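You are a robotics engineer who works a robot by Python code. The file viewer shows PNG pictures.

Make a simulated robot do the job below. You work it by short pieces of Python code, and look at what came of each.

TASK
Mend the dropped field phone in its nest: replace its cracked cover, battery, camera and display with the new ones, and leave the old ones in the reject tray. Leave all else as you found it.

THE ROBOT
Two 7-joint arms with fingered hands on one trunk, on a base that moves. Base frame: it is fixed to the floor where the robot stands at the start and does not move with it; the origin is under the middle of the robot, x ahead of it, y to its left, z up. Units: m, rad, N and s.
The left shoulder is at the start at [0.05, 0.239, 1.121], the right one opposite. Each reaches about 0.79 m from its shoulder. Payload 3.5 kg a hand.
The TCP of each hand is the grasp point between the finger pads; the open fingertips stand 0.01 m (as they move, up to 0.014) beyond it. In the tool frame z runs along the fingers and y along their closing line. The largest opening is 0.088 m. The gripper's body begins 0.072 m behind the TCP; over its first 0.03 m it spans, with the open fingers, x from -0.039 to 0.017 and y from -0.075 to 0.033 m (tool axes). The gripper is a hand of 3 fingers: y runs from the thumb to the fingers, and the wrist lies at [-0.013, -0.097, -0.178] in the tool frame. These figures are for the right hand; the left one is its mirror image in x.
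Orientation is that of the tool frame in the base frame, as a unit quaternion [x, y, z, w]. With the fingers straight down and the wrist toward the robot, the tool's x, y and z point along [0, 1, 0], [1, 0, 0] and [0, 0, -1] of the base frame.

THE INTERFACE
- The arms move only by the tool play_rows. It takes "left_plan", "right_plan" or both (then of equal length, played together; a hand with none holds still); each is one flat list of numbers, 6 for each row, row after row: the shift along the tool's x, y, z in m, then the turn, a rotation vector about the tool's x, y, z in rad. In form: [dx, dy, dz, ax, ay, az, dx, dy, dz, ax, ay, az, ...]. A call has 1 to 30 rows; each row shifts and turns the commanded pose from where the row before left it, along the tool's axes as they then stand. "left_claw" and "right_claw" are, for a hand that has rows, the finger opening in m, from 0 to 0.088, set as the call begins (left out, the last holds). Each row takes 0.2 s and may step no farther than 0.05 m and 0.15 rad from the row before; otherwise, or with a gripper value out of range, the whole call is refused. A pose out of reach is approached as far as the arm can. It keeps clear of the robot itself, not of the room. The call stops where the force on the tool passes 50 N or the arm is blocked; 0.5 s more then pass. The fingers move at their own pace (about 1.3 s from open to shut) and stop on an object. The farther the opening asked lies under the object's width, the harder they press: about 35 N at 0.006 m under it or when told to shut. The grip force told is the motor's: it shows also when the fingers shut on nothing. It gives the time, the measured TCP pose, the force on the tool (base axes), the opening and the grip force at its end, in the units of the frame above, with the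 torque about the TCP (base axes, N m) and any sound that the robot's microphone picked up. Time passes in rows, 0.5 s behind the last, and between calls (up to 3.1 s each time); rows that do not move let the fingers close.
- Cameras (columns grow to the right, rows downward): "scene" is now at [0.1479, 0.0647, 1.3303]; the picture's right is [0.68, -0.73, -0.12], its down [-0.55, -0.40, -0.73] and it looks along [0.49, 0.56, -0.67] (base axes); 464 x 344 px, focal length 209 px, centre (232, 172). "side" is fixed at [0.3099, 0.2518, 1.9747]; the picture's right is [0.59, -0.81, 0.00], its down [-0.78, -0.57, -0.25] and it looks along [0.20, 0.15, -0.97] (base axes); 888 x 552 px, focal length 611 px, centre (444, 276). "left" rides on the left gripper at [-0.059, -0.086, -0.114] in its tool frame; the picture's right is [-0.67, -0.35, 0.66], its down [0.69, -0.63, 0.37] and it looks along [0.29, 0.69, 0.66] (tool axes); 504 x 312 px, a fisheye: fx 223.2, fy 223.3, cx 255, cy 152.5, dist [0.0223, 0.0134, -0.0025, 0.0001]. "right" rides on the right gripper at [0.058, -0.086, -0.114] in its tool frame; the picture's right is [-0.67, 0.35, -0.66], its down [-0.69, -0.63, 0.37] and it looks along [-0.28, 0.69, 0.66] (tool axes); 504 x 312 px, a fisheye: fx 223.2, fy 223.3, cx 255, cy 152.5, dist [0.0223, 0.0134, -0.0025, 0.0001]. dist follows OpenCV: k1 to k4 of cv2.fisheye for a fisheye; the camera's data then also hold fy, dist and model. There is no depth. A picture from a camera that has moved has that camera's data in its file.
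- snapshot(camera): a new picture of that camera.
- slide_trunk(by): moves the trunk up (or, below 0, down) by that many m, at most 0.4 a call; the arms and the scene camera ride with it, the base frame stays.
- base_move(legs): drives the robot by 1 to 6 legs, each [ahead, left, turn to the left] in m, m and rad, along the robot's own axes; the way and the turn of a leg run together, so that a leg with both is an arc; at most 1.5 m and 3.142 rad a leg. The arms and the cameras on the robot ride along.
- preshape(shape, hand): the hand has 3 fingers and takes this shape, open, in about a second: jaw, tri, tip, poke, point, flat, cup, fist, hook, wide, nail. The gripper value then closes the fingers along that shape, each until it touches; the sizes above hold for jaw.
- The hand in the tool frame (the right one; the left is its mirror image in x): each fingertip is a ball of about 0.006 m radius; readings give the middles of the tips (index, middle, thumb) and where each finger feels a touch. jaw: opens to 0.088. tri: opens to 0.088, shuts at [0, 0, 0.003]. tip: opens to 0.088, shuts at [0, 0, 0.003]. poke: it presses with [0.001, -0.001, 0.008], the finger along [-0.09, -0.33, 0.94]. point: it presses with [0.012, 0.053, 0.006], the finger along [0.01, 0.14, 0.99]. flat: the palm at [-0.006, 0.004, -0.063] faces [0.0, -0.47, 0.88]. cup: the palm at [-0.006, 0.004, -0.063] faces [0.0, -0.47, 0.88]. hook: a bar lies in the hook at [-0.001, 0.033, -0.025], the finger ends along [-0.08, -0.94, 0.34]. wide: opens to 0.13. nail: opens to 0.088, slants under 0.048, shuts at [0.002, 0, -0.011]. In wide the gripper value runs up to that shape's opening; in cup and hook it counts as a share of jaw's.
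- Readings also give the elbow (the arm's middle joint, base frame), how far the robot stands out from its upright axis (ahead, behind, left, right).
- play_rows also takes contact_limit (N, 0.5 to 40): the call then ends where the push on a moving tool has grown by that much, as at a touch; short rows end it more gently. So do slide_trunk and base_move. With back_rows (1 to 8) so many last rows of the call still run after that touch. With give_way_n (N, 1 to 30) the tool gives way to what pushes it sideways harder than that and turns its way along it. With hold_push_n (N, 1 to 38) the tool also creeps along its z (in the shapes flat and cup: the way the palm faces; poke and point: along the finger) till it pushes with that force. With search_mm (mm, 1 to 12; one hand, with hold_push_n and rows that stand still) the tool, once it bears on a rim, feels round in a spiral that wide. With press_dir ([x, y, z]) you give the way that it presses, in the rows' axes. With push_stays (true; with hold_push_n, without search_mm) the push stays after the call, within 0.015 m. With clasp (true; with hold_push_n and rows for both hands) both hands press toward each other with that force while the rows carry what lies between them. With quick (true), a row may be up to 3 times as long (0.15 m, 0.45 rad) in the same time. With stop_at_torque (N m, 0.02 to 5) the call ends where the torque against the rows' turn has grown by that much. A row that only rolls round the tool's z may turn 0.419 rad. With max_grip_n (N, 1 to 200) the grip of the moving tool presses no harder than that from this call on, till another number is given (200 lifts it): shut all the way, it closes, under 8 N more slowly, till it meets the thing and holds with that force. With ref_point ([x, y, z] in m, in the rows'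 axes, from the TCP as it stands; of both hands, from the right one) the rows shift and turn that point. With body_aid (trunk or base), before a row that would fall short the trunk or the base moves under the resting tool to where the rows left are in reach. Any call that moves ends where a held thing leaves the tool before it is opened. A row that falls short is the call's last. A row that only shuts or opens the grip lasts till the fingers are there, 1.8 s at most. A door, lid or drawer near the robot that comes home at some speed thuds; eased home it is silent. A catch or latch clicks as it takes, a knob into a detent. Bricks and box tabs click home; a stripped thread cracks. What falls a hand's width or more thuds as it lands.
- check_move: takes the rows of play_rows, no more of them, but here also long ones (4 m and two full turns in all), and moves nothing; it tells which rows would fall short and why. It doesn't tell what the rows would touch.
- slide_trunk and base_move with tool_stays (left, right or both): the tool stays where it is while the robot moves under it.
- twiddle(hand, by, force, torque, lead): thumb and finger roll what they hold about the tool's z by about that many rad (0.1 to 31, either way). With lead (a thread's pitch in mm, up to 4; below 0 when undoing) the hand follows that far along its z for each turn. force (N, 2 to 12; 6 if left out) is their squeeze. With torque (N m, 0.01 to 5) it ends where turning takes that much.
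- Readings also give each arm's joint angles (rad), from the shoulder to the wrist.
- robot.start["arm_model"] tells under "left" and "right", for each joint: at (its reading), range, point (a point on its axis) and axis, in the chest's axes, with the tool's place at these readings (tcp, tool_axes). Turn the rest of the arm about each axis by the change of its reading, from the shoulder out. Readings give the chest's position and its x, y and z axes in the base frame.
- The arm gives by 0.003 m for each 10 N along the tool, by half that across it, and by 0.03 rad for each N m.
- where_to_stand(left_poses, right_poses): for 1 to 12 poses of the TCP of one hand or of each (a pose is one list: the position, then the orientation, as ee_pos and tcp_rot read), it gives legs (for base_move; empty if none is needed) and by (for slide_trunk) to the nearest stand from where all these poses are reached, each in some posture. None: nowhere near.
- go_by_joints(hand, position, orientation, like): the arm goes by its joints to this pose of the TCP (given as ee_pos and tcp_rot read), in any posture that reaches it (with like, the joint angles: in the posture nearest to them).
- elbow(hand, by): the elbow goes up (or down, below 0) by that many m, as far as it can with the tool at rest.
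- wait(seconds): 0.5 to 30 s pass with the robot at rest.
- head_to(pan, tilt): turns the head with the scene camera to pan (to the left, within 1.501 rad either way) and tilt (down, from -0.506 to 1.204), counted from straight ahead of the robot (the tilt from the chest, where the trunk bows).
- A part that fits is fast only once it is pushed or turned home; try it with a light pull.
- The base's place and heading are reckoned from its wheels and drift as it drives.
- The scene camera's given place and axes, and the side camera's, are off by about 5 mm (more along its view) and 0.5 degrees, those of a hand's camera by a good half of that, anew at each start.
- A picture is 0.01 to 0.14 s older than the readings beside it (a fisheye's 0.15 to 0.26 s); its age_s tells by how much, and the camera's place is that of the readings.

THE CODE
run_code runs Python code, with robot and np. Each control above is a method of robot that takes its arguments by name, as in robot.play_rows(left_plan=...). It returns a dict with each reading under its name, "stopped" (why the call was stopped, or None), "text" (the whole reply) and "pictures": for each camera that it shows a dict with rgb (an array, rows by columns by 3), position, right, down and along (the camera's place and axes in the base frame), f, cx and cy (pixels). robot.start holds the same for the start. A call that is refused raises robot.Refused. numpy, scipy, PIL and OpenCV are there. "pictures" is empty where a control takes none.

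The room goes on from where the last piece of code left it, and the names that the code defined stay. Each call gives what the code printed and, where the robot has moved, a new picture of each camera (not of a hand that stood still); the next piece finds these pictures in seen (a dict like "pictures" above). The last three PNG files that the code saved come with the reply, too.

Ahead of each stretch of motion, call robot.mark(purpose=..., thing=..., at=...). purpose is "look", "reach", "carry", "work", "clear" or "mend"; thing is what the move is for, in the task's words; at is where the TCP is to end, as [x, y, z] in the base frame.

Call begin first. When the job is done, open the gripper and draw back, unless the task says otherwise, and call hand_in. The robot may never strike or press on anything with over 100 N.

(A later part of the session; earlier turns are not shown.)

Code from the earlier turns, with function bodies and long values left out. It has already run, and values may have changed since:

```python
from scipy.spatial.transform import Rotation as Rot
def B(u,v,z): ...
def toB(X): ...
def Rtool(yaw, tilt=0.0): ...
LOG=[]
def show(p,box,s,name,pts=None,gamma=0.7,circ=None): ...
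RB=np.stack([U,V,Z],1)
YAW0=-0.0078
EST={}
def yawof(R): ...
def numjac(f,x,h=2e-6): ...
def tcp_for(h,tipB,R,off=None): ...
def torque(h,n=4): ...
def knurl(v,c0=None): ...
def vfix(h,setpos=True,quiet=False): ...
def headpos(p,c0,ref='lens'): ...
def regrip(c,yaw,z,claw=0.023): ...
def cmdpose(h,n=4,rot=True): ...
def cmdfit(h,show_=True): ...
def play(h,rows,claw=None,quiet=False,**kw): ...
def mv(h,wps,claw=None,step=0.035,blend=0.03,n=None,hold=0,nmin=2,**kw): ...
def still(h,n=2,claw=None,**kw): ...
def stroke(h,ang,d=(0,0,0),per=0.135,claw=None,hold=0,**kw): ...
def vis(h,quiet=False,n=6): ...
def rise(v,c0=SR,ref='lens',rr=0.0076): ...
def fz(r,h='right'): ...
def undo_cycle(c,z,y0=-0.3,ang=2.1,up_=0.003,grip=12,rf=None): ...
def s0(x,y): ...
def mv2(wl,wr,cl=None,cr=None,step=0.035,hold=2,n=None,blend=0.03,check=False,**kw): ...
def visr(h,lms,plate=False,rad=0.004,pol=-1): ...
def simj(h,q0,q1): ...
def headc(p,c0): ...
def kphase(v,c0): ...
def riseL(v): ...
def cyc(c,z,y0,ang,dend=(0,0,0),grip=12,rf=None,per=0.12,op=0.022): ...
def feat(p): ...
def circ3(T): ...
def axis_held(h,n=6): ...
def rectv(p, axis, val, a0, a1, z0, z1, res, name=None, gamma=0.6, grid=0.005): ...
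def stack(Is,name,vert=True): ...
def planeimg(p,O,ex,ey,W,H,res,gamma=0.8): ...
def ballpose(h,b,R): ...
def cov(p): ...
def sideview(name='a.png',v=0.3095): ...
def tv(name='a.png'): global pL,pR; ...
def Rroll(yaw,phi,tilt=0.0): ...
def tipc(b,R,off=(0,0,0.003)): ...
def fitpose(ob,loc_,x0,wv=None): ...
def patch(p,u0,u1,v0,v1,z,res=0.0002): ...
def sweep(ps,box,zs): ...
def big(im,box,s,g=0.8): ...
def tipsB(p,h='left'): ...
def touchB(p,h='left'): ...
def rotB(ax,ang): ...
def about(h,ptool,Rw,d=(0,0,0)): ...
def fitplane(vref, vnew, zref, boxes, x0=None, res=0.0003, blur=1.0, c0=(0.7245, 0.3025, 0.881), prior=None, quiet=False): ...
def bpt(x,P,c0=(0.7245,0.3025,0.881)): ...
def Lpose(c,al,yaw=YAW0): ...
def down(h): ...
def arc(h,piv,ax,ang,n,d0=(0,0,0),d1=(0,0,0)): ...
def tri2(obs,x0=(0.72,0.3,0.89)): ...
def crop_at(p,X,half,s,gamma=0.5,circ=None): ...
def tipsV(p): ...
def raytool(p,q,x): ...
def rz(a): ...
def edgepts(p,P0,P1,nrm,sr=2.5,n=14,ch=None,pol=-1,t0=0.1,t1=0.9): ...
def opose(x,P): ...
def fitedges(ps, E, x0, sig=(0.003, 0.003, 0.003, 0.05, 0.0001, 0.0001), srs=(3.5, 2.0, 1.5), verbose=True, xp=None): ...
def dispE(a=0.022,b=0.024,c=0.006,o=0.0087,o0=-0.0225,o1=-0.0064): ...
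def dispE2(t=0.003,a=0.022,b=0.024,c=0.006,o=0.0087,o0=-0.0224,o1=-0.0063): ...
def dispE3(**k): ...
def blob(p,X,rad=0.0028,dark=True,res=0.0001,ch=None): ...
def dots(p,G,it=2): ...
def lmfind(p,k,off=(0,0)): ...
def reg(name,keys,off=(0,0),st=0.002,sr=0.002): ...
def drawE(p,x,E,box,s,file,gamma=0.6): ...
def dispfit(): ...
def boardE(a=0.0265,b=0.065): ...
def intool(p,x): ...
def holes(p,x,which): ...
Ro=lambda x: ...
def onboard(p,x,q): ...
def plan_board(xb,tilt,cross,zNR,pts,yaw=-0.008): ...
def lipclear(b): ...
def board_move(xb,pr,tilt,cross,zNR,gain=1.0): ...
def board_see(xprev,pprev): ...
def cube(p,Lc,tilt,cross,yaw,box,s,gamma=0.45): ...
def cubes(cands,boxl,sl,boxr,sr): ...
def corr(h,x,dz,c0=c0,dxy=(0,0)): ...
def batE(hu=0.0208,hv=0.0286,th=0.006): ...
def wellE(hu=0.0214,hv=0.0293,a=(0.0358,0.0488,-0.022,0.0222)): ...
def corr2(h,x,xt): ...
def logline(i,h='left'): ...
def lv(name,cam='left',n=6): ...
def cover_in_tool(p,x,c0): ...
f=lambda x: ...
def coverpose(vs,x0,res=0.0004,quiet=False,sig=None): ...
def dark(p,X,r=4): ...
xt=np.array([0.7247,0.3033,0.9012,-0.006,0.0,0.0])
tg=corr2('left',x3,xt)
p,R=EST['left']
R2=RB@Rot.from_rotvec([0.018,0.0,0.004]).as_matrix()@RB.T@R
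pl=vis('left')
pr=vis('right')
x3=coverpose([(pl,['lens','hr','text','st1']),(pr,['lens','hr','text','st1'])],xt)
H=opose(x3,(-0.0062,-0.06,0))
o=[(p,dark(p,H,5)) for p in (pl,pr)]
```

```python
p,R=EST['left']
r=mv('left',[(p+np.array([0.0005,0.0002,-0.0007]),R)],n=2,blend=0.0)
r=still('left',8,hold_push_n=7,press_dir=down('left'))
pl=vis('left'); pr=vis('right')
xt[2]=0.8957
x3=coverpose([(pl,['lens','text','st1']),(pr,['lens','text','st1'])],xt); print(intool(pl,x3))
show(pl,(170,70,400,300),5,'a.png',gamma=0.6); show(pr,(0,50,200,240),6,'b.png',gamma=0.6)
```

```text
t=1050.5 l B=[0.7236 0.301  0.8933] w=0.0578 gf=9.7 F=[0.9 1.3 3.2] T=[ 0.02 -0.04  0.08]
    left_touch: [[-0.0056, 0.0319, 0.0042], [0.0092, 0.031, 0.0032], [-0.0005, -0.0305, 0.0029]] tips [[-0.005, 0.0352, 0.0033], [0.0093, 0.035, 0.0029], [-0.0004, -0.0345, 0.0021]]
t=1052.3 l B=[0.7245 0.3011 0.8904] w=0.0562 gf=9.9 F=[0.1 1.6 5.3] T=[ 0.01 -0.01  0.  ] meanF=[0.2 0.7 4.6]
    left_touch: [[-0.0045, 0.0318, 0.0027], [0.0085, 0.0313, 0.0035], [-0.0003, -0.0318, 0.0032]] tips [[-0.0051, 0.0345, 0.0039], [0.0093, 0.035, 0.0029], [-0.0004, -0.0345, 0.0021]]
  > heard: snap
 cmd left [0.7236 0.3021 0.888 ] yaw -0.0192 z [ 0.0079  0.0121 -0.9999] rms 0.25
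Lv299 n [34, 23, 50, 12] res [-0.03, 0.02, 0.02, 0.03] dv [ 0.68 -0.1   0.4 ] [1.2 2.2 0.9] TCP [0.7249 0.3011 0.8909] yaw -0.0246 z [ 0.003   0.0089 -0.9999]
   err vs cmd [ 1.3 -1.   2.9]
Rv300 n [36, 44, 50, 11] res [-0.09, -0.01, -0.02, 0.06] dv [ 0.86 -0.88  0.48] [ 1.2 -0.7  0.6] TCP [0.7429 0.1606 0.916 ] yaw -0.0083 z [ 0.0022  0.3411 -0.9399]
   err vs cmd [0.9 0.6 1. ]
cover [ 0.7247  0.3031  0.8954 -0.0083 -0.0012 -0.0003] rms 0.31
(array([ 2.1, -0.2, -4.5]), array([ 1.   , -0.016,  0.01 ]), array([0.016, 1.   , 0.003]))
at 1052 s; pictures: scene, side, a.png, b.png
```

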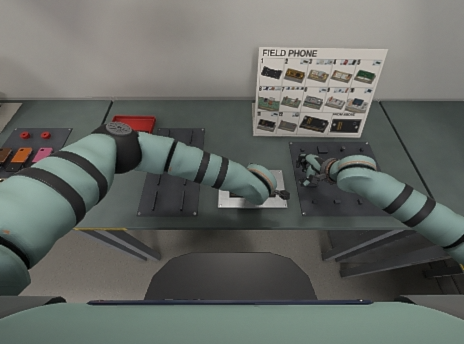

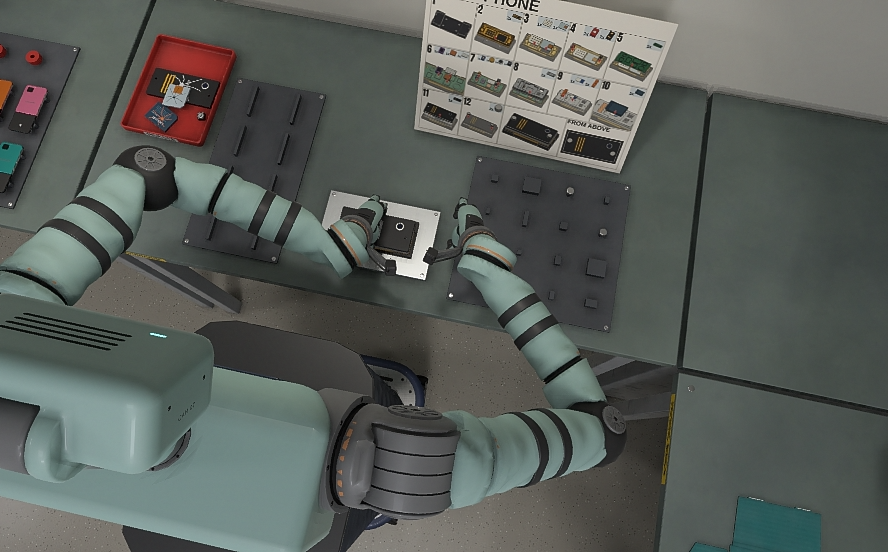

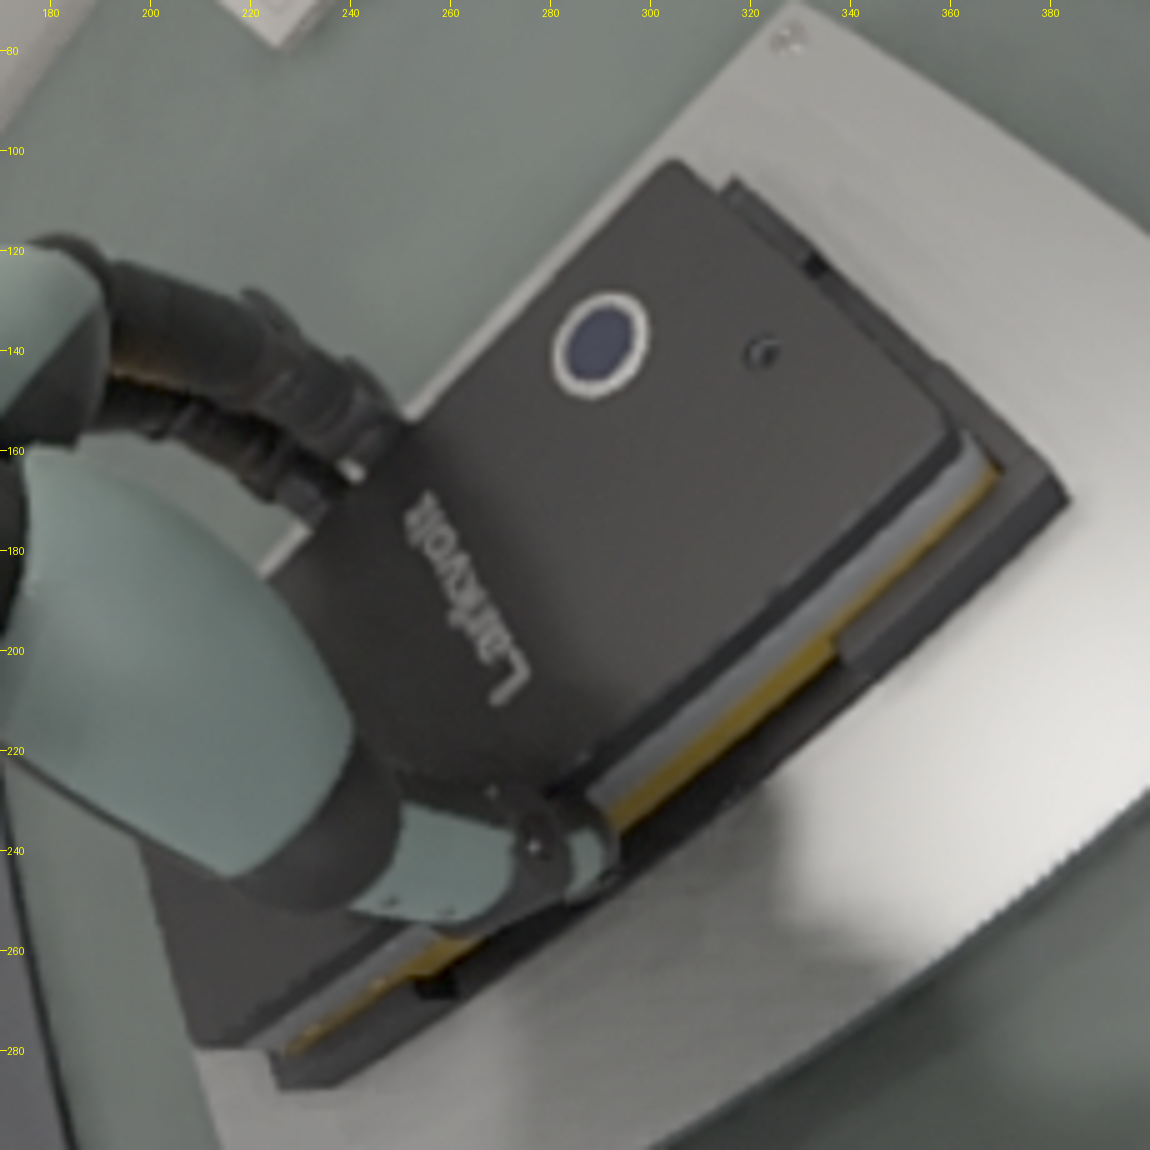

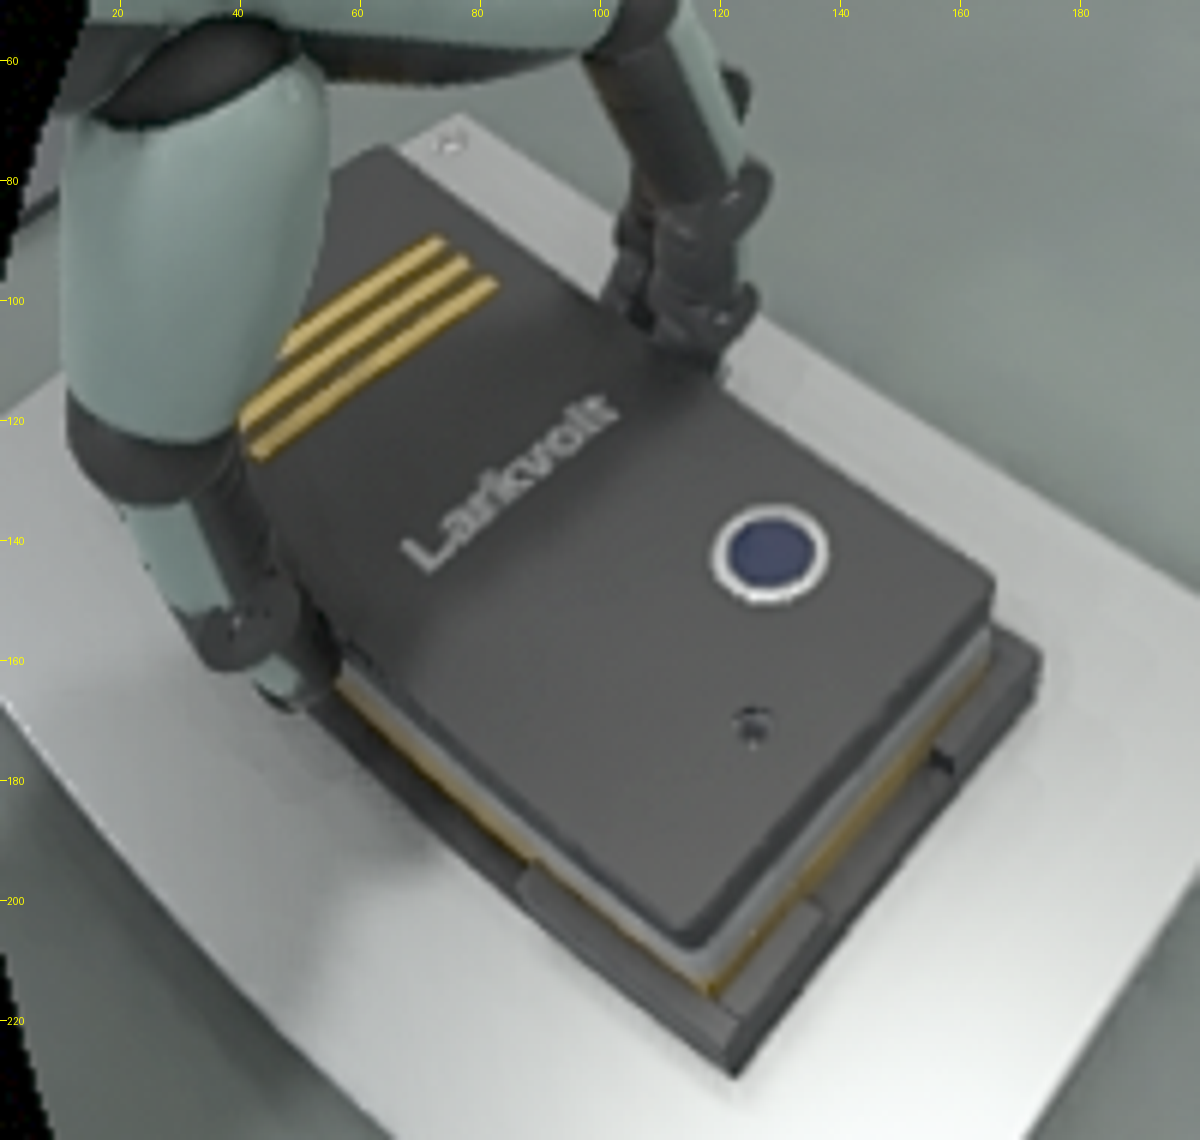

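```python
for i,e in enumerate(LOG[425:]):
    t=[l for l in e['text'].split('\n') if 'heard' in l]
    if t: print(i+425,e['time_s'],t)
p,R=EST['left']
r=mv('left',[(p+np.array([0,0,0.0022]),R)],n=2,blend=0.0,claw=0.067)
cmdfit('left'); p,R=EST['left']
R2=Rtool(-0.015,0.0)
r=mv('left',[(np.array([0.7238,0.3024,0.8945]),R2)],n=2,blend=0.0)
r=still('left',3,claw=0.045,max_grip_n=9)
cmdfit('left'); p,R=EST['left']
pl0=vis('left')
r=mv('left',[(p+np.array([0,0,0.003]),R)],n=3,hold=3,blend=0.0)
pl=vis('left'); pr=vis('right')
x3=coverpose([(pl,['lens','text','st1']),(pr,['lens','text','st1'])],xt+np.array([0,0,0.002,0,0,0])); print(intool(pl,x3))
show(pl,(170,70,400,300),5,'a.png',gamma=0.6); show(pr,(0,50,200,240),6,'b.png',gamma=0.6)
```

```text
425 992.1 ['heard: pop']
427 994.7 ['heard: snap']
432 1002.0 ['heard: snap']
462 1052.3 ['heard: snap']
t=1053.2 l B=[0.7238 0.3017 0.8893] w=0.0640 gf=0.1 F=[-0.4  0.1 -0.5] T=[-0.01 -0.03 -0.03]
 cmd left [0.7237 0.3021 0.8902] yaw -0.0190 z [ 0.0079  0.0119 -0.9999] rms 0.27
t=1053.9 l B=[0.7232 0.3029 0.8943] w=0.0670 gf=0.0 F=[-0.  -0.8  0.5] T=[-0.02  0.01  0.01]
t=1055.2 l B=[0.7235 0.3027 0.8943] w=0.0583 gf=8.8 F=[ 0.6 -0.5  0.7] T=[0.04 0.02 0.01] meanF=[ 0.6 -0.   0.1]
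    left_touch: [[-0.0048, 0.0336, 0.0031], [0.0087, 0.0322, 0.0029], [-0.0004, -0.03, 0.0028]] tips [[-0.0054, 0.0348, 0.0033], [0.0088, 0.0358, 0.0031], [-0.0001, -0.0348, 0.0032]]
 cmd left [0.7238 0.3025 0.8946] yaw -0.0153 z [-0.0002  0.0004 -1.    ] rms 0.28
Lv301 n [35, 24, 50, 17] res [0.01, -0.02, 0.04, -0.02] dv [ 0.63 -1.31  0.11] [-0.3  1.6  0.2] TCP [0.7243 0.3011 0.8946] yaw -0.0150 z [-0.0017  0.0013 -1.0001]
   err vs cmd [ 0.5 -1.4  0.1]
t=1056.5 l B=[0.7238 0.3017 0.8964] w=0.0586 gf=8.9 F=[-0.4 -0.2 -2.2] T=[-0.01 -0.02 -0.06] meanF=[-0.2 -0.4 -1.6]
    left_touch: [[-0.0047, 0.0311, 0.0032], [0.0096, 0.0309, 0.0032], [-0.0003, -0.0314, 0.0036]] tips [[-0.0052, 0.0353, 0.0042], [0.0091, 0.0345, 0.0029], [-0.0001, -0.0348, 0.0032]]
Lv302 n [35, 24, 50, 12] res [-0.06, 0.01, 0.05, 0.05] dv [ 0.75 -0.07  0.35] [1.3 2.4 0.9] TCP [0.7249 0.3012 0.8975] yaw -0.0153 z [-0.     0.002 -1.   ]
   err vs cmd [ 1.  -1.3 -0.1]
Rv303 n [35, 47, 50, 10] res [-0.1, 0.01, 0.0, 0.06] dv [ 0.78 -0.78  0.62] [ 1.5 -0.5  1. ] TCP [0.7432 0.1605 0.916 ] yaw -0.0078 z [ 0.0013  0.3414 -0.9398]
   err vs cmd [1.2 0.5 1. ]
cover [ 0.7244  0.3032  0.898  -0.0097 -0.0121 -0.0085] rms 0.33
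(array([ 2. , -0.5, -0.5]), array([ 1.   , -0.006,  0.014]), array([ 0.006,  1.   , -0.009]))
at 1057 s; pictures: scene, left, side, a.png, b.png
```

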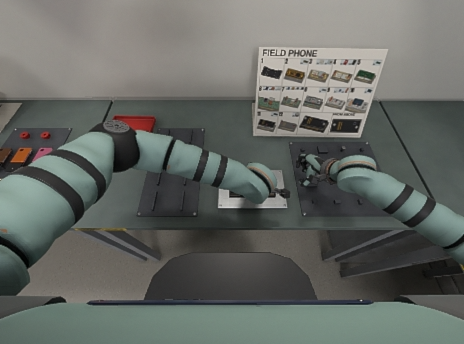

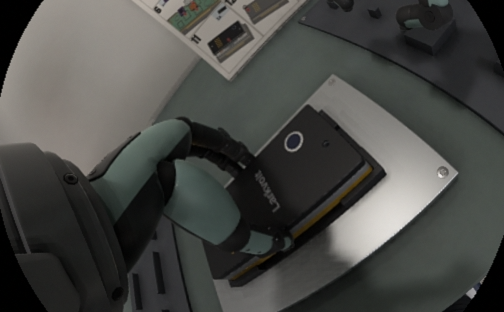

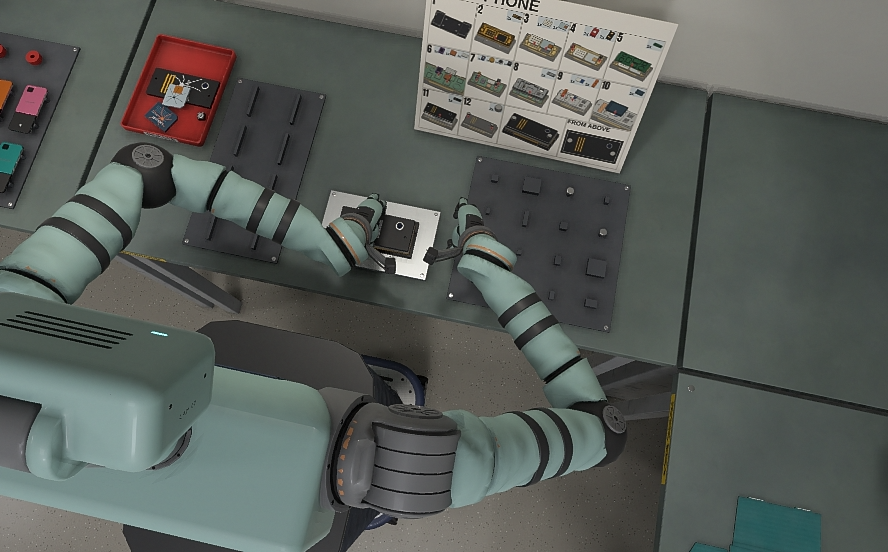

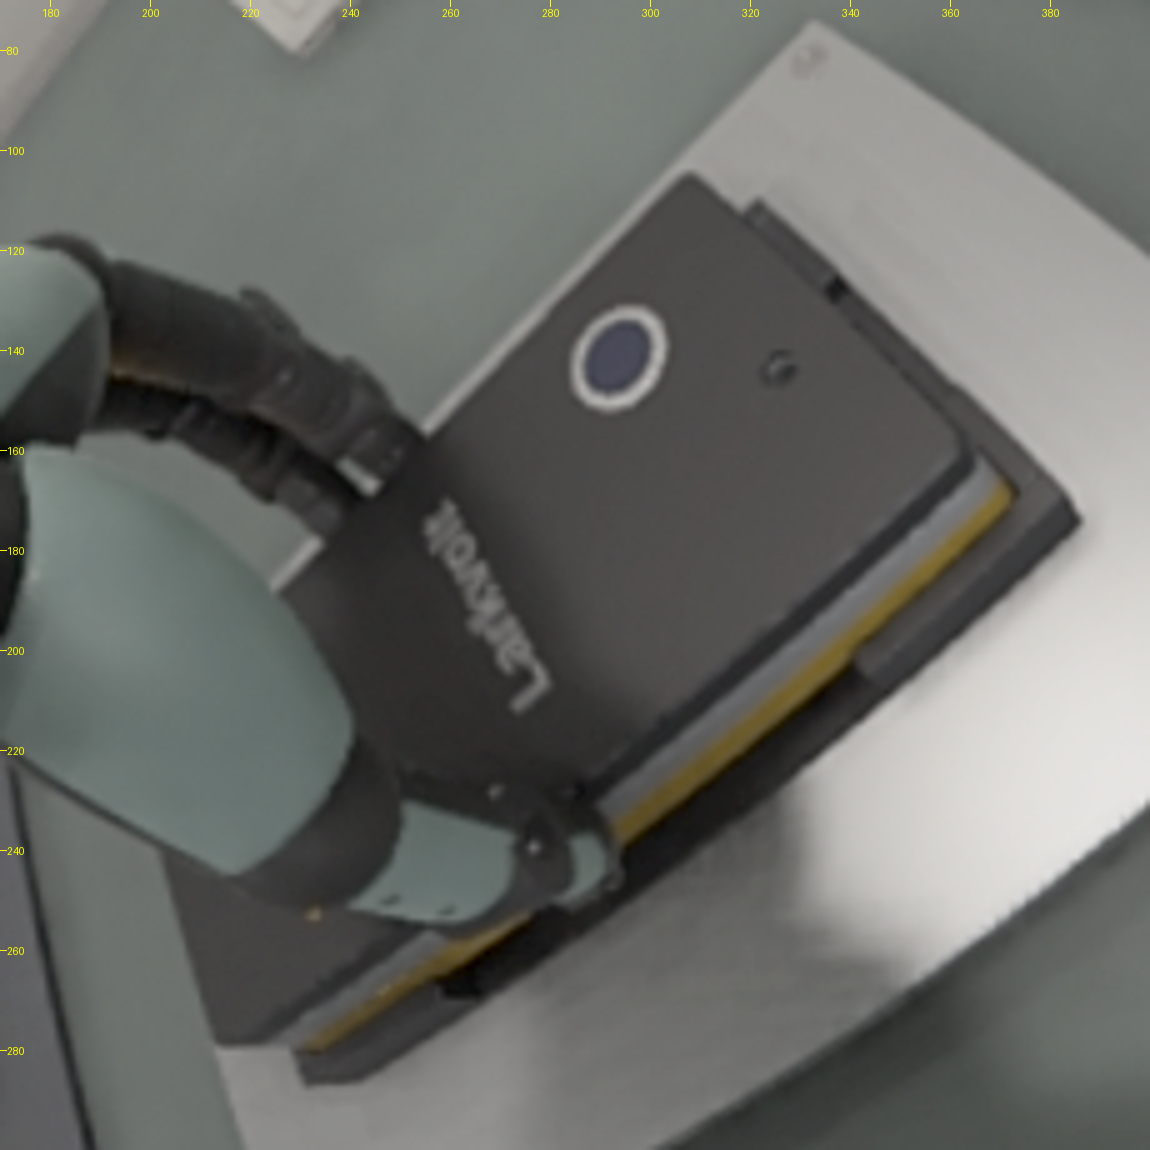

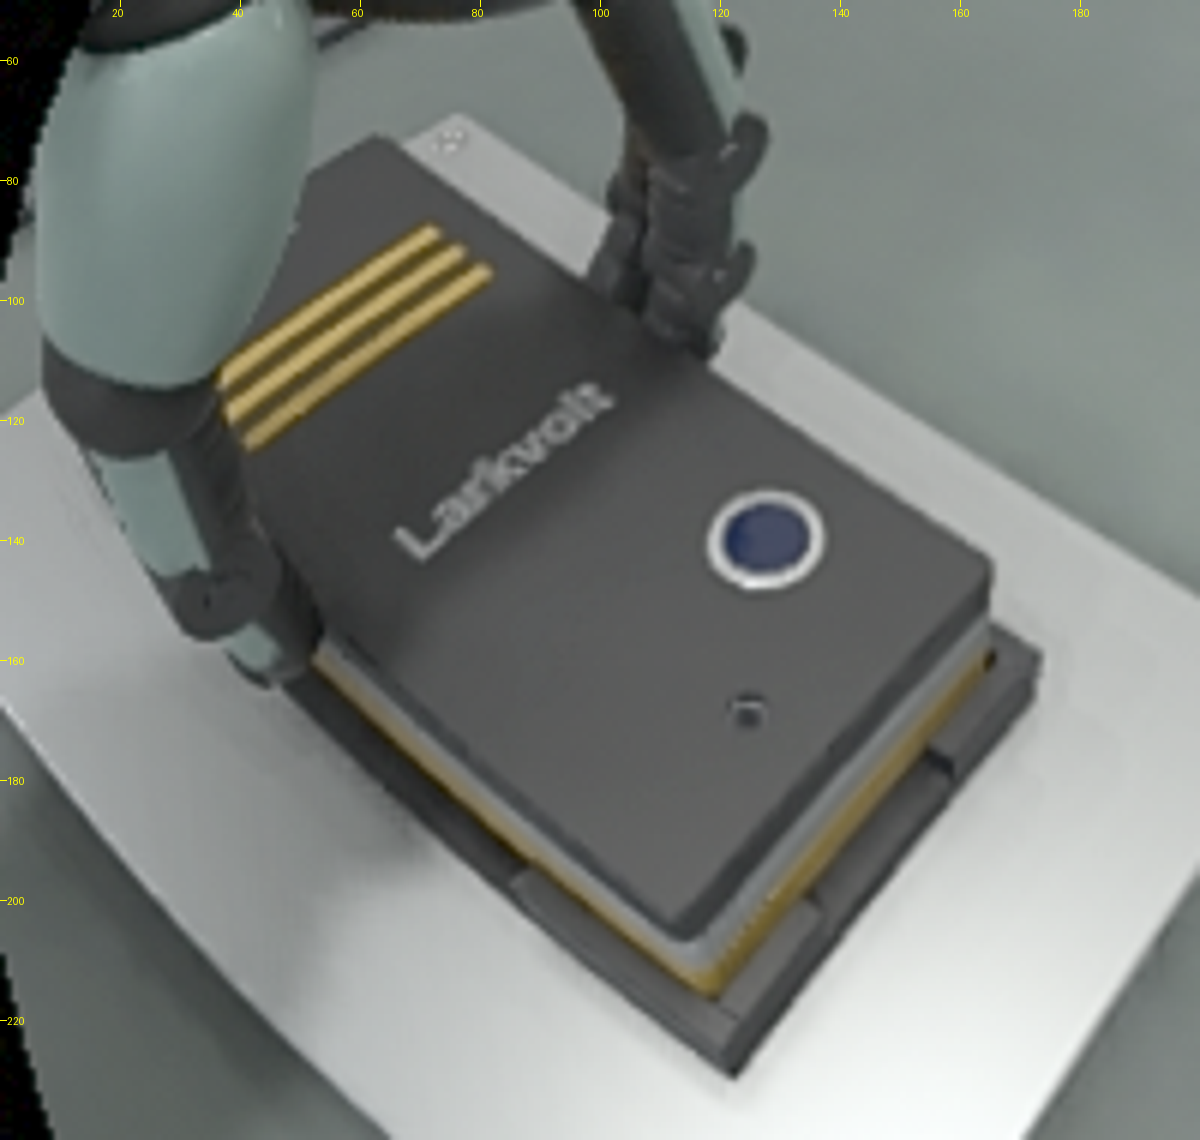

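```python
p,R=EST['left']
robot.mark(purpose='clear',thing='new cover',at=list(B(0.735,0.45,0.93)))
r=mv('left',[(p+np.array([0,0.0002,-0.0032]),R)],n=3,hold=1,blend=0.0)
r=still('left',2,claw=0.074)
cmdfit('left'); p,R=EST['left']
r=mv('left',[(p+np.array([0,0,0.028]),R),(np.array([0.735,0.45,0.93]),Rroll(YAW0,-0.45))],step=0.025,blend=0.02,hold=2)
pl=vis('left'); pr=vis('right')
x3=coverpose([(pl,['lens','text','st']),(pr,['lens','text','st'])],xt)
show(pl,(300,60,504,240),6,'a.png',gamma=0.6); show(pr,(0,50,200,240),6,'b.png',gamma=0.6)
```

```text
t=1057.4 l B=[0.7229 0.3015 0.8937] w=0.0586 gf=9.0 F=[ 1.5 -0.4 -0.5] T=[0.   0.   0.02]
    left_touch: [[-0.0049, 0.0323, 0.0029], [0.0086, 0.0318, 0.0034], [0.0001, -0.0304, 0.0021]] tips [[-0.0052, 0.0353, 0.0042], [0.0091, 0.0345, 0.0029], [-0.0001, -0.0348, 0.0032]]
t=1058.8 l B=[0.7228 0.3017 0.8936] w=0.0746 gf=0.1 F=[0.5 0.1 0.1] T=[-0.03 -0.02  0.02] meanF=[ 0.2 -0.4 -0. ]
 cmd left [0.7239 0.3029 0.8941] yaw -0.0153 z [-0.0001  0.0001 -1.    ] rms 0.25
t=1061.1 l B=[0.7345 0.4478 0.9302] w=0.0747 gf=0.1 F=[-0.3  0.3  0.9] T=[-0.    0.02  0.01] meanF=[ 0.  -0.1 -0. ]
Lv304 n [50, 50, 23, 50] res [-0.05, 0.06, -0.09, 0.01] dv [ 1.63 -0.12 -0.35] [-1.3  0.6 -2.2] TCP [0.7365 0.4476 0.929 ] yaw -0.0138 z [-0.0057 -0.4373 -0.8993]
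   err vs cmd [ 1.5 -2.4 -1. ]
Rv305 n [36, 50, 50, 12] res [-0.04, -0.02, 0.01, 0.02] dv [ 0.34 -0.03  0.31] [ 1.8 -0.3 -0.1] TCP [0.743  0.1613 0.9162] yaw -0.0074 z [ 0.0022  0.3406 -0.9403]
   err vs cmd [1.  1.3 1.2]
cover [ 0.7245  0.3029  0.8959 -0.0063  0.0027  0.0001] rms 0.20
at 1061 s; pictures: scene, left, side, a.png, b.png
```

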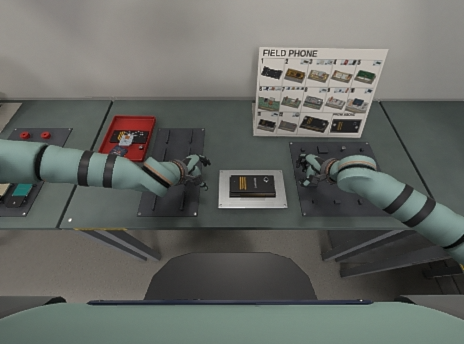

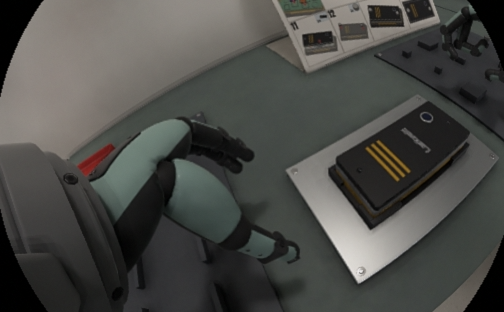

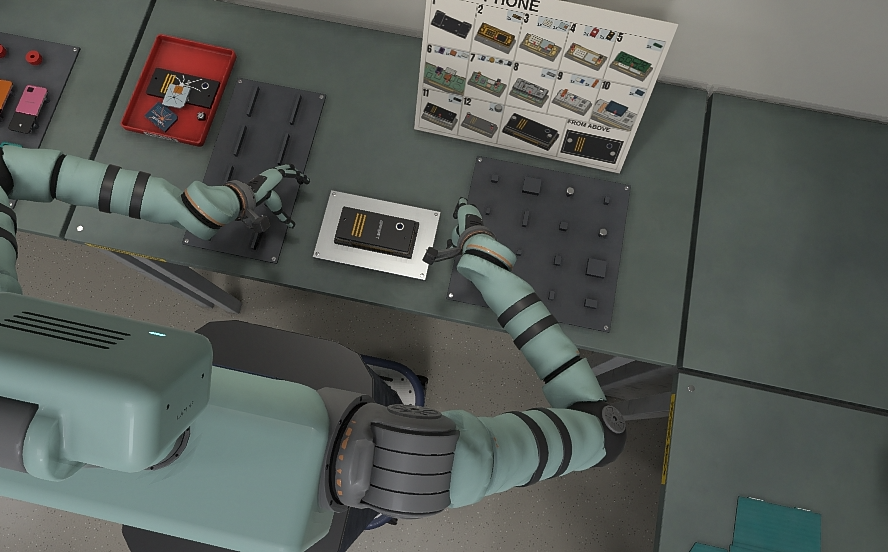

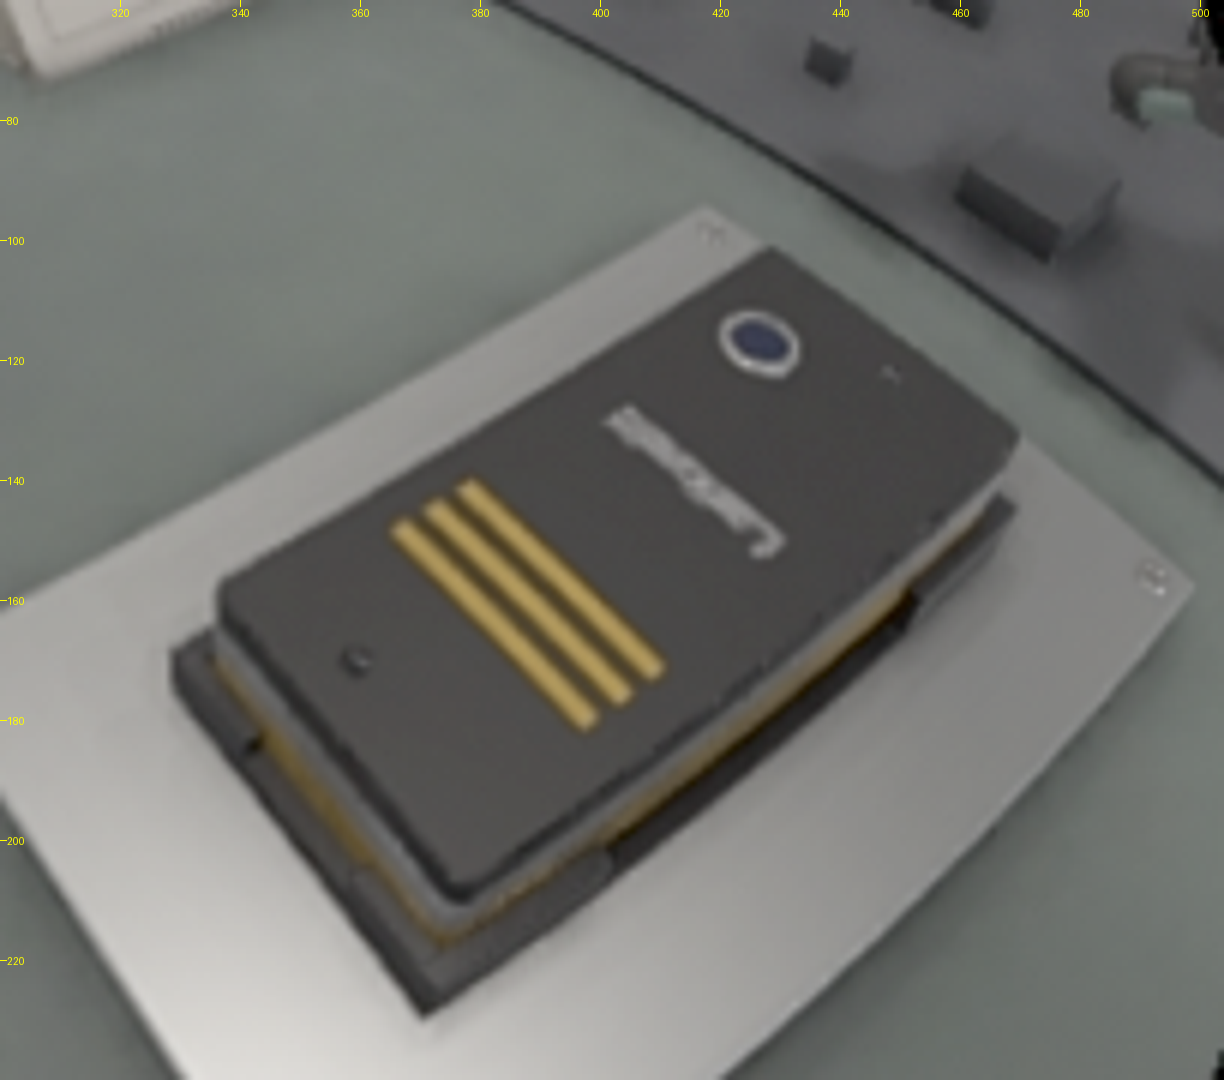

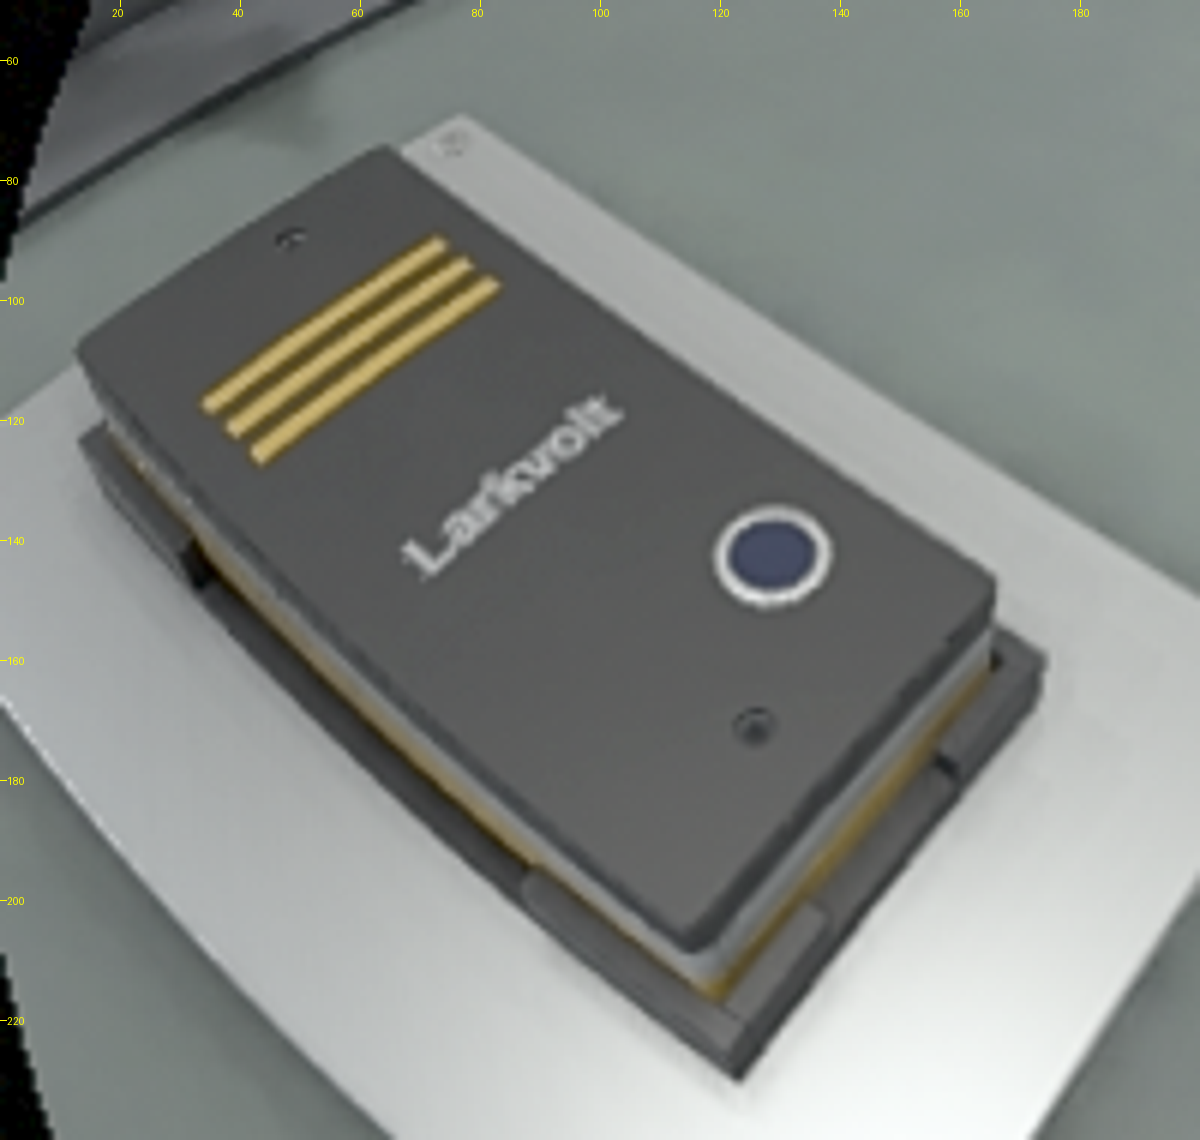

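```python
def ll(i,h='right'):
    e=LOG[i]; R_=Rot.from_quat(e[h+'_tcp_rot']).as_matrix(); tch=e.get(h+'_touch')
    print(i,'%.0f'%e['time_s'],e[h+'_shape'],toB(e[h+'_ee_pos']),'y%.2f'%yawof(R_),'w%.4f'%e[h+'_grip_width'],'g',e[h+'_gripper_force'],'F',np.round(toB(e[h+'_wrist_force']),0),'Tz %.2f'%e[h+'_ft_torque'][2],'' if not tch else [None if t is None else np.round(np.array(t)*1e3,0).astype(int).tolist() for t in tch],(e['stopped'] or '')[:60])
for i in range(0,110):
    if 'right_shape' in LOG[i] and LOG[i]['right_grip_width']<0.02: ll(i)
```

```text
8 19 tip [0.7171 0.2444 0.9056] y-0.01 w0.0132 g 3.1 F [-0.  1. -1.] Tz -0.02 [[0, 8, 3], None, [-1, -6, 2]] 
9 64 tip [0.7155 0.2424 0.9131] y-0.43 w0.0000 g 7.2 F [ 1. -1.  1.] Tz -0.01  the grip shut on nothing
12 68 tip [0.7164 0.2432 0.9067] y-0.42 w0.0092 g 9.6 F [-0.  0.  2.] Tz 0.01 [[1, 10, 6], None, [0, -7, 4]] 
13 71 tip [0.7141 0.2446 0.9066] y1.78 w0.0091 g 9.8 F [-8.  0.  4.] Tz -0.01 [[1, 3, 4], None, [1, -4, 2]] 
19 84 tri [0.7175 0.2449 0.9055] y-0.39 w0.0078 g 7.8 F [0. 0. 0.] Tz 0.02 [[4, 5, 2], [-4, 6, 4], [0, -8, 2]] 
20 88 tri [0.7226 0.2449 0.9066] y1.80 w0.0020 g 10.5 F [6. 3. 4.] Tz -0.10 [[7, 7, 4], None, [-1, -4, 4]] 
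25 99 tri [0.7169 0.2425 0.9048] y-0.09 w0.0064 g 9.5 F [-1.  2. -1.] Tz -0.01 [[4, 8, 2], [-4, 5, 4], [-1, -6, 2]] 
26 101 tri [0.7175 0.2404 0.9047] y0.21 w0.0077 g 16.9 F [-2. -4.  0.] Tz -0.04 [[6, 7, 3], [-4, 4, 7], [3, -6, 2]] 
27 101 tri [0.7175 0.2402 0.9047] y0.21 w0.0077 g 15.6 F [-1. -4. -1.] Tz -0.02 [[5, 7, 3], [-4, 4, 6], [2, -6, 2]] 
28 103 tri [0.7188 0.242  0.9076] y0.21 w0.0082 g 19.1 F [-2. -2. -0.] Tz -0.05 [[4, 8, 3], [-4, 4, 6], [0, -6, 2]] 
29 104 tri [0.7195 0.2406 0.9055] y0.21 w0.0050 g 4.8 F [ 1. -4.  2.] Tz -0.01 [[6, 6, 3], [-4, 3, 2], [-4, -4, 2]] 
30 107 tri [0.7184 0.24   0.906 ] y0.66 w0.0061 g 3.3 F [ 2. -2.  1.] Tz 0.00 [[6, 7, 4], [-2, 5, 3], [0, -7, 2]] 
31 108 tri [0.7183 0.2397 0.9058] y0.66 w0.0058 g 5.9 F [ 2. -3.  2.] Tz -0.02 [[6, 7, 4], [-2, 4, 4], [1, -7, 4]] 
32 109 tri [0.7185 0.2399 0.9058] y0.66 w0.0076 g 6.2 F [ 2. -1.  0.] Tz 0.01 [[6, 8, 4], [-3, 4, 2], [1, -6, 2]] 
38 122 tri [0.7168 0.243  0.9082] y0.21 w0.0050 g 10.3 F [-3.  1.  7.] Tz 0.09 [[4, 6, 7], None, [-3, -3, 4]] 
39 124 tri [0.7167 0.2422 0.9112] y0.21 w0.0051 g 9.6 F [-1. -0. -2.] Tz 0.02 [[3, 7, 8], None, [-2, -4, 6]] 
43 128 tri [0.719  0.243  0.9051] y0.21 w0.0088 g 6.6 F [1. 1. 2.] Tz -0.01 [[5, 7, 5], [-5, 6, 4], [0, -7, 3]] 
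44 129 tri [0.7188 0.2428 0.905 ] y0.21 w0.0076 g 13.3 F [2. 1. 2.] Tz 0.01 [[5, 5, 3], [-5, 6, 8], [-1, -7, 2]] 
45 131 tri [0.7166 0.2439 0.9054] y0.21 w0.0066 g 13.0 F [ 3.  1. -6.] Tz 0.01 [[6, 5, 3], [-5, 6, 5], [0, -6, 4]] 
46 133 tri [0.7173 0.2431 0.9066] y0.50 w0.0067 g 13.3 F [ 1.  0. -2.] Tz -0.08 [[5, 6, 3], [-5, 5, 6], [1, -6, 3]] 
47 133 tri [0.7174 0.2432 0.9066] y0.50 w0.0062 g 12.8 F [ 2.  1. -3.] Tz -0.05 [[5, 6, 3], [-4, 5, 6], [1, -7, 3]] 
48 134 tri [0.7173 0.2431 0.9066] y0.50 w0.0074 g 12.9 F [ 2.  1. -3.] Tz -0.05 [[5, 6, 3], [-6, 4, 6], [0, -7, 3]] 
49 134 tri [0.7173 0.2432 0.9066] y0.50 w0.0069 g 13.2 F [ 2.  1. -2.] Tz -0.08 [[4, 6, 3], [-5, 5, 6], [1, -6, 3]] 
50 137 tri [0.7187 0.2443 0.9109] y1.01 w0.0049 g 13.0 F [4. 3. 4.] Tz 0.02 [[6, 3, 7], [-3, 5, 8], [-2, -7, 8]] 
51 137 tri [0.719  0.244  0.9111] y1.01 w0.0034 g 12.7 F [3. 1. 4.] Tz 0.02 [[6, 3, 7], [-3, 5, 8], [-3, -7, 9]] 
52 138 tri [0.719  0.244  0.9111] y1.01 w0.0034 g 12.7 F [4. 2. 4.] Tz 0.01 [[6, 3, 7], [-2, 5, 8], [-4, -7, 8]] 
53 138 tri [0.719  0.244  0.9111] y1.01 w0.0034 g 12.9 F [4. 4. 4.] Tz -0.02 [[6, 3, 8], [-2, 5, 8], [-3, -7, 8]] 
57 146 tri [0.7168 0.2429 0.9053] y-0.09 w0.0161 g 7.1 F [-3.  1.  4.] Tz -0.01 [[6, 10, 8], [-5, 6, 2], [1, -8, 3]] 
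58 146 tri [0.7165 0.2431 0.9053] y-0.09 w0.0105 g 21.8 F [-4.  1.  6.] Tz -0.02 [[5, 7, 4], [-5, 6, 5], [1, -6, 2]] 
59 149 tri [0.7163 0.2427 0.9035] y0.35 w0.0101 g 21.7 F [-2.  0.  4.] Tz -0.06 [[5, 8, 4], [-6, 7, 5], [1, -5, 1]] 
60 149 tri [0.7164 0.2428 0.9035] y0.35 w0.0095 g 22.1 F [-3.  2.  4.] Tz -0.02 [[5, 8, 4], [-6, 6, 5], [1, -5, 0]] 
61 150 tri [0.7163 0.2428 0.9035] y0.35 w0.0095 g 22.4 F [-3.  1.  4.] Tz -0.03 [[5, 7, 3], [-6, 5, 6], [0, -5, 1]] 
62 150 tri [0.7163 0.2428 0.9035] y0.35 w0.0095 g 22.2 F [-2.  1.  4.] Tz -0.01 [[4, 8, 3], [-6, 6, 7], [0, -5, 1]] 
63 153 tri [0.7169 0.2427 0.9043] y1.15 w0.0093 g 21.4 F [-2. -2.  0.] Tz -0.01 [[5, 7, 2], [-4, 7, 7], [-1, -4, 2]] 
64 153 tri [0.7169 0.2427 0.9043] y1.15 w0.0093 g 22.4 F [-1. -2.  0.] Tz -0.02 [[5, 7, 2], [-4, 8, 8], [-1, -6, 0]] 
65 154 tri [0.7171 0.2427 0.9043] y1.15 w0.0089 g 21.9 F [-2. -2.  1.] Tz 0.02 [[4, 7, 3], [-3, 6, 6], [0, -5, 1]] 
66 155 tri [0.718  0.2408 0.9042] y1.15 w0.0078 g 22.3 F [ 2. -2. -2.] Tz -0.01 [[6, 7, 3], [-2, 8, 8], [2, -4, 2]] 
70 163 tri [0.7187 0.2416 0.9058] y-0.29 w0.0039 g 6.7 F [0. 1. 4.] Tz -0.04 [[6, 6, 6], [-4, 4, 3], [1, -9, 4]] 
71 167 tri [0.7192 0.2415 0.9067] y1.25 w0.0018 g 13.8 F [-0.  2. -4.] Tz 0.01 [[7, 6, 4], [-4, 6, 6], [1, -7, 3]] 
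74 175 tri [0.7191 0.2442 0.9053] y-0.30 w0.0053 g 7.0 F [-1.  1.  3.] Tz 0.03 [[5, 4, 6], [-6, 6, 5], [0, -7, 4]] 
75 179 tri [0.7158 0.2432 0.9059] y1.25 w0.0038 g 12.1 F [-2.  1. -3.] Tz 0.01 [[5, 4, 2], [-5, 8, 4], [-2, -5, 2]] 
78 185 tri [0.7178 0.2429 0.9045] y-0.30 w0.0064 g 6.7 F [-1. -1.  2.] Tz 0.00 [[5, 6, 3], [-5, 6, 4], [1, -9, 6]] 
79 189 tri [0.7188 0.2414 0.9062] y1.25 w0.0072 g 11.5 F [-1. -1. -5.] Tz 0.00 [[5, 6, 3], [-5, 5, 6], [0, -6, 2]] 
82 198 tri [0.7182 0.2432 0.9055] y-0.30 w0.0073 g 4.8 F [-1.  0.  0.] Tz -0.01 [[4, 6, 3], [-5, 6, 3], [1, -7, 2]] 
83 202 tri [0.7175 0.2417 0.9072] y1.25 w0.0058 g 11.7 F [ 0. -1. -2.] Tz -0.02 [[5, 6, 3], [-5, 5, 4], [0, -6, 3]] 
84 203 tri [0.7186 0.243  0.9093] y1.25 w0.0197 g 0.1 F [-0. -0.  0.] Tz 0.03  
85 207 tri [0.7171 0.2421 0.9055] y-0.30 w0.0197 g 0.0 F [-0.  2. -0.] Tz 0.06  
86 208 tri [0.7166 0.2419 0.9055] y-0.30 w0.0049 g 4.6 F [-1. -1. -0.] Tz -0.03 [[5, 6, 4], [-3, 7, 3], [0, -6, 3]] 
87 212 tri [0.7176 0.2423 0.907 ] y1.25 w0.0055 g 11.5 F [-1. -1. -4.] Tz 0.02 [[5, 5, 3], [-5, 6, 5], [0, -5, 3]] 
90 220 tri [0.7177 0.2418 0.907 ] y-0.30 w0.0067 g 7.2 F [-2.  1.  0.] Tz -0.01 [[5, 6, 3], [-5, 5, 3], [0, -6, 2]] 
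91 224 tri [0.7195 0.2428 0.9063] y1.25 w0.0048 g 9.8 F [ 2. -3. -2.] Tz 0.00 [[6, 7, 2], [-4, 5, 6], [0, -6, 2]] 
92 225 tri [0.7193 0.2425 0.9062] y1.25 w0.0053 g 11.4 F [ 4. -2.  0.] Tz -0.04 [[6, 6, 3], [-4, 5, 6], [0, -5, 3]] stopped in row 3 (right hand): the force on the tool changed
93 227 tri [0.7186 0.2439 0.9079] y1.80 w0.0049 g 12.1 F [ 5. -3. -4.] Tz 0.02 [[5, 6, 4], [-5, 5, 6], [-1, -5, 4]] 
94 230 tri [0.7192 0.2445 0.9072] y1.80 w0.0197 g 0.0 F [-1.  0.  1.] Tz -0.02  
95 235 tri [0.7184 0.2432 0.9056] y-0.30 w0.0197 g 0.1 F [-1. -0.  1.] Tz -0.01  
96 236 tri [0.7179 0.2431 0.9056] y-0.30 w0.0040 g 7.5 F [-2.  1.  0.] Tz 0.00 [[6, 5, 4], [-4, 6, 3], [0, -7, 4]] 
97 241 tri [0.7186 0.2412 0.9079] y1.80 w0.0040 g 12.1 F [-2. -2. -6.] Tz 0.00 [[5, 5, 4], [-6, 6, 5], [0, -6, 3]] 
100 250 tri [0.717  0.242  0.9057] y-0.30 w0.0047 g 7.1 F [-0. -0. -0.] Tz 0.04 [[5, 7, 4], [-5, 6, 3], [0, -6, 2]] 
101 255 tri [0.7181 0.2423 0.907 ] y1.80 w0.0032 g 11.9 F [-1. -1. -5.] Tz 0.00 [[5, 6, 5], [-5, 5, 5], [0, -6, 4]] 
104 264 tri [0.7184 0.2422 0.9065] y-0.30 w0.0094 g 7.3 F [-0.  0. -1.] Tz 0.02 [[6, 5, 4], [-4, 5, 2], [0, -7, 2]] 
105 269 tri [0.7183 0.2428 0.9092] y1.80 w0.0072 g 12.4 F [ 2. -1. -2.] Tz 0.00 [[5, 5, 4], [-4, 6, 6], [-1, -6, 4]] 
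108 277 tri [0.718  0.2419 0.9087] y-0.29 w0.0072 g 5.0 F [ 1. -1.  1.] Tz -0.02 [[5, 5, 4], [-5, 5, 3], [1, -7, 1]] 
109 282 tri [0.7175 0.244  0.9131] y1.80 w0.0048 g 11.3 F [ 1.  1. -2.] Tz -0.01 [[4, 4, 8], [-4, 4, 9], [-1, -6, 8]]
at 1061 s; pictures: none, as the robot has not moved
```

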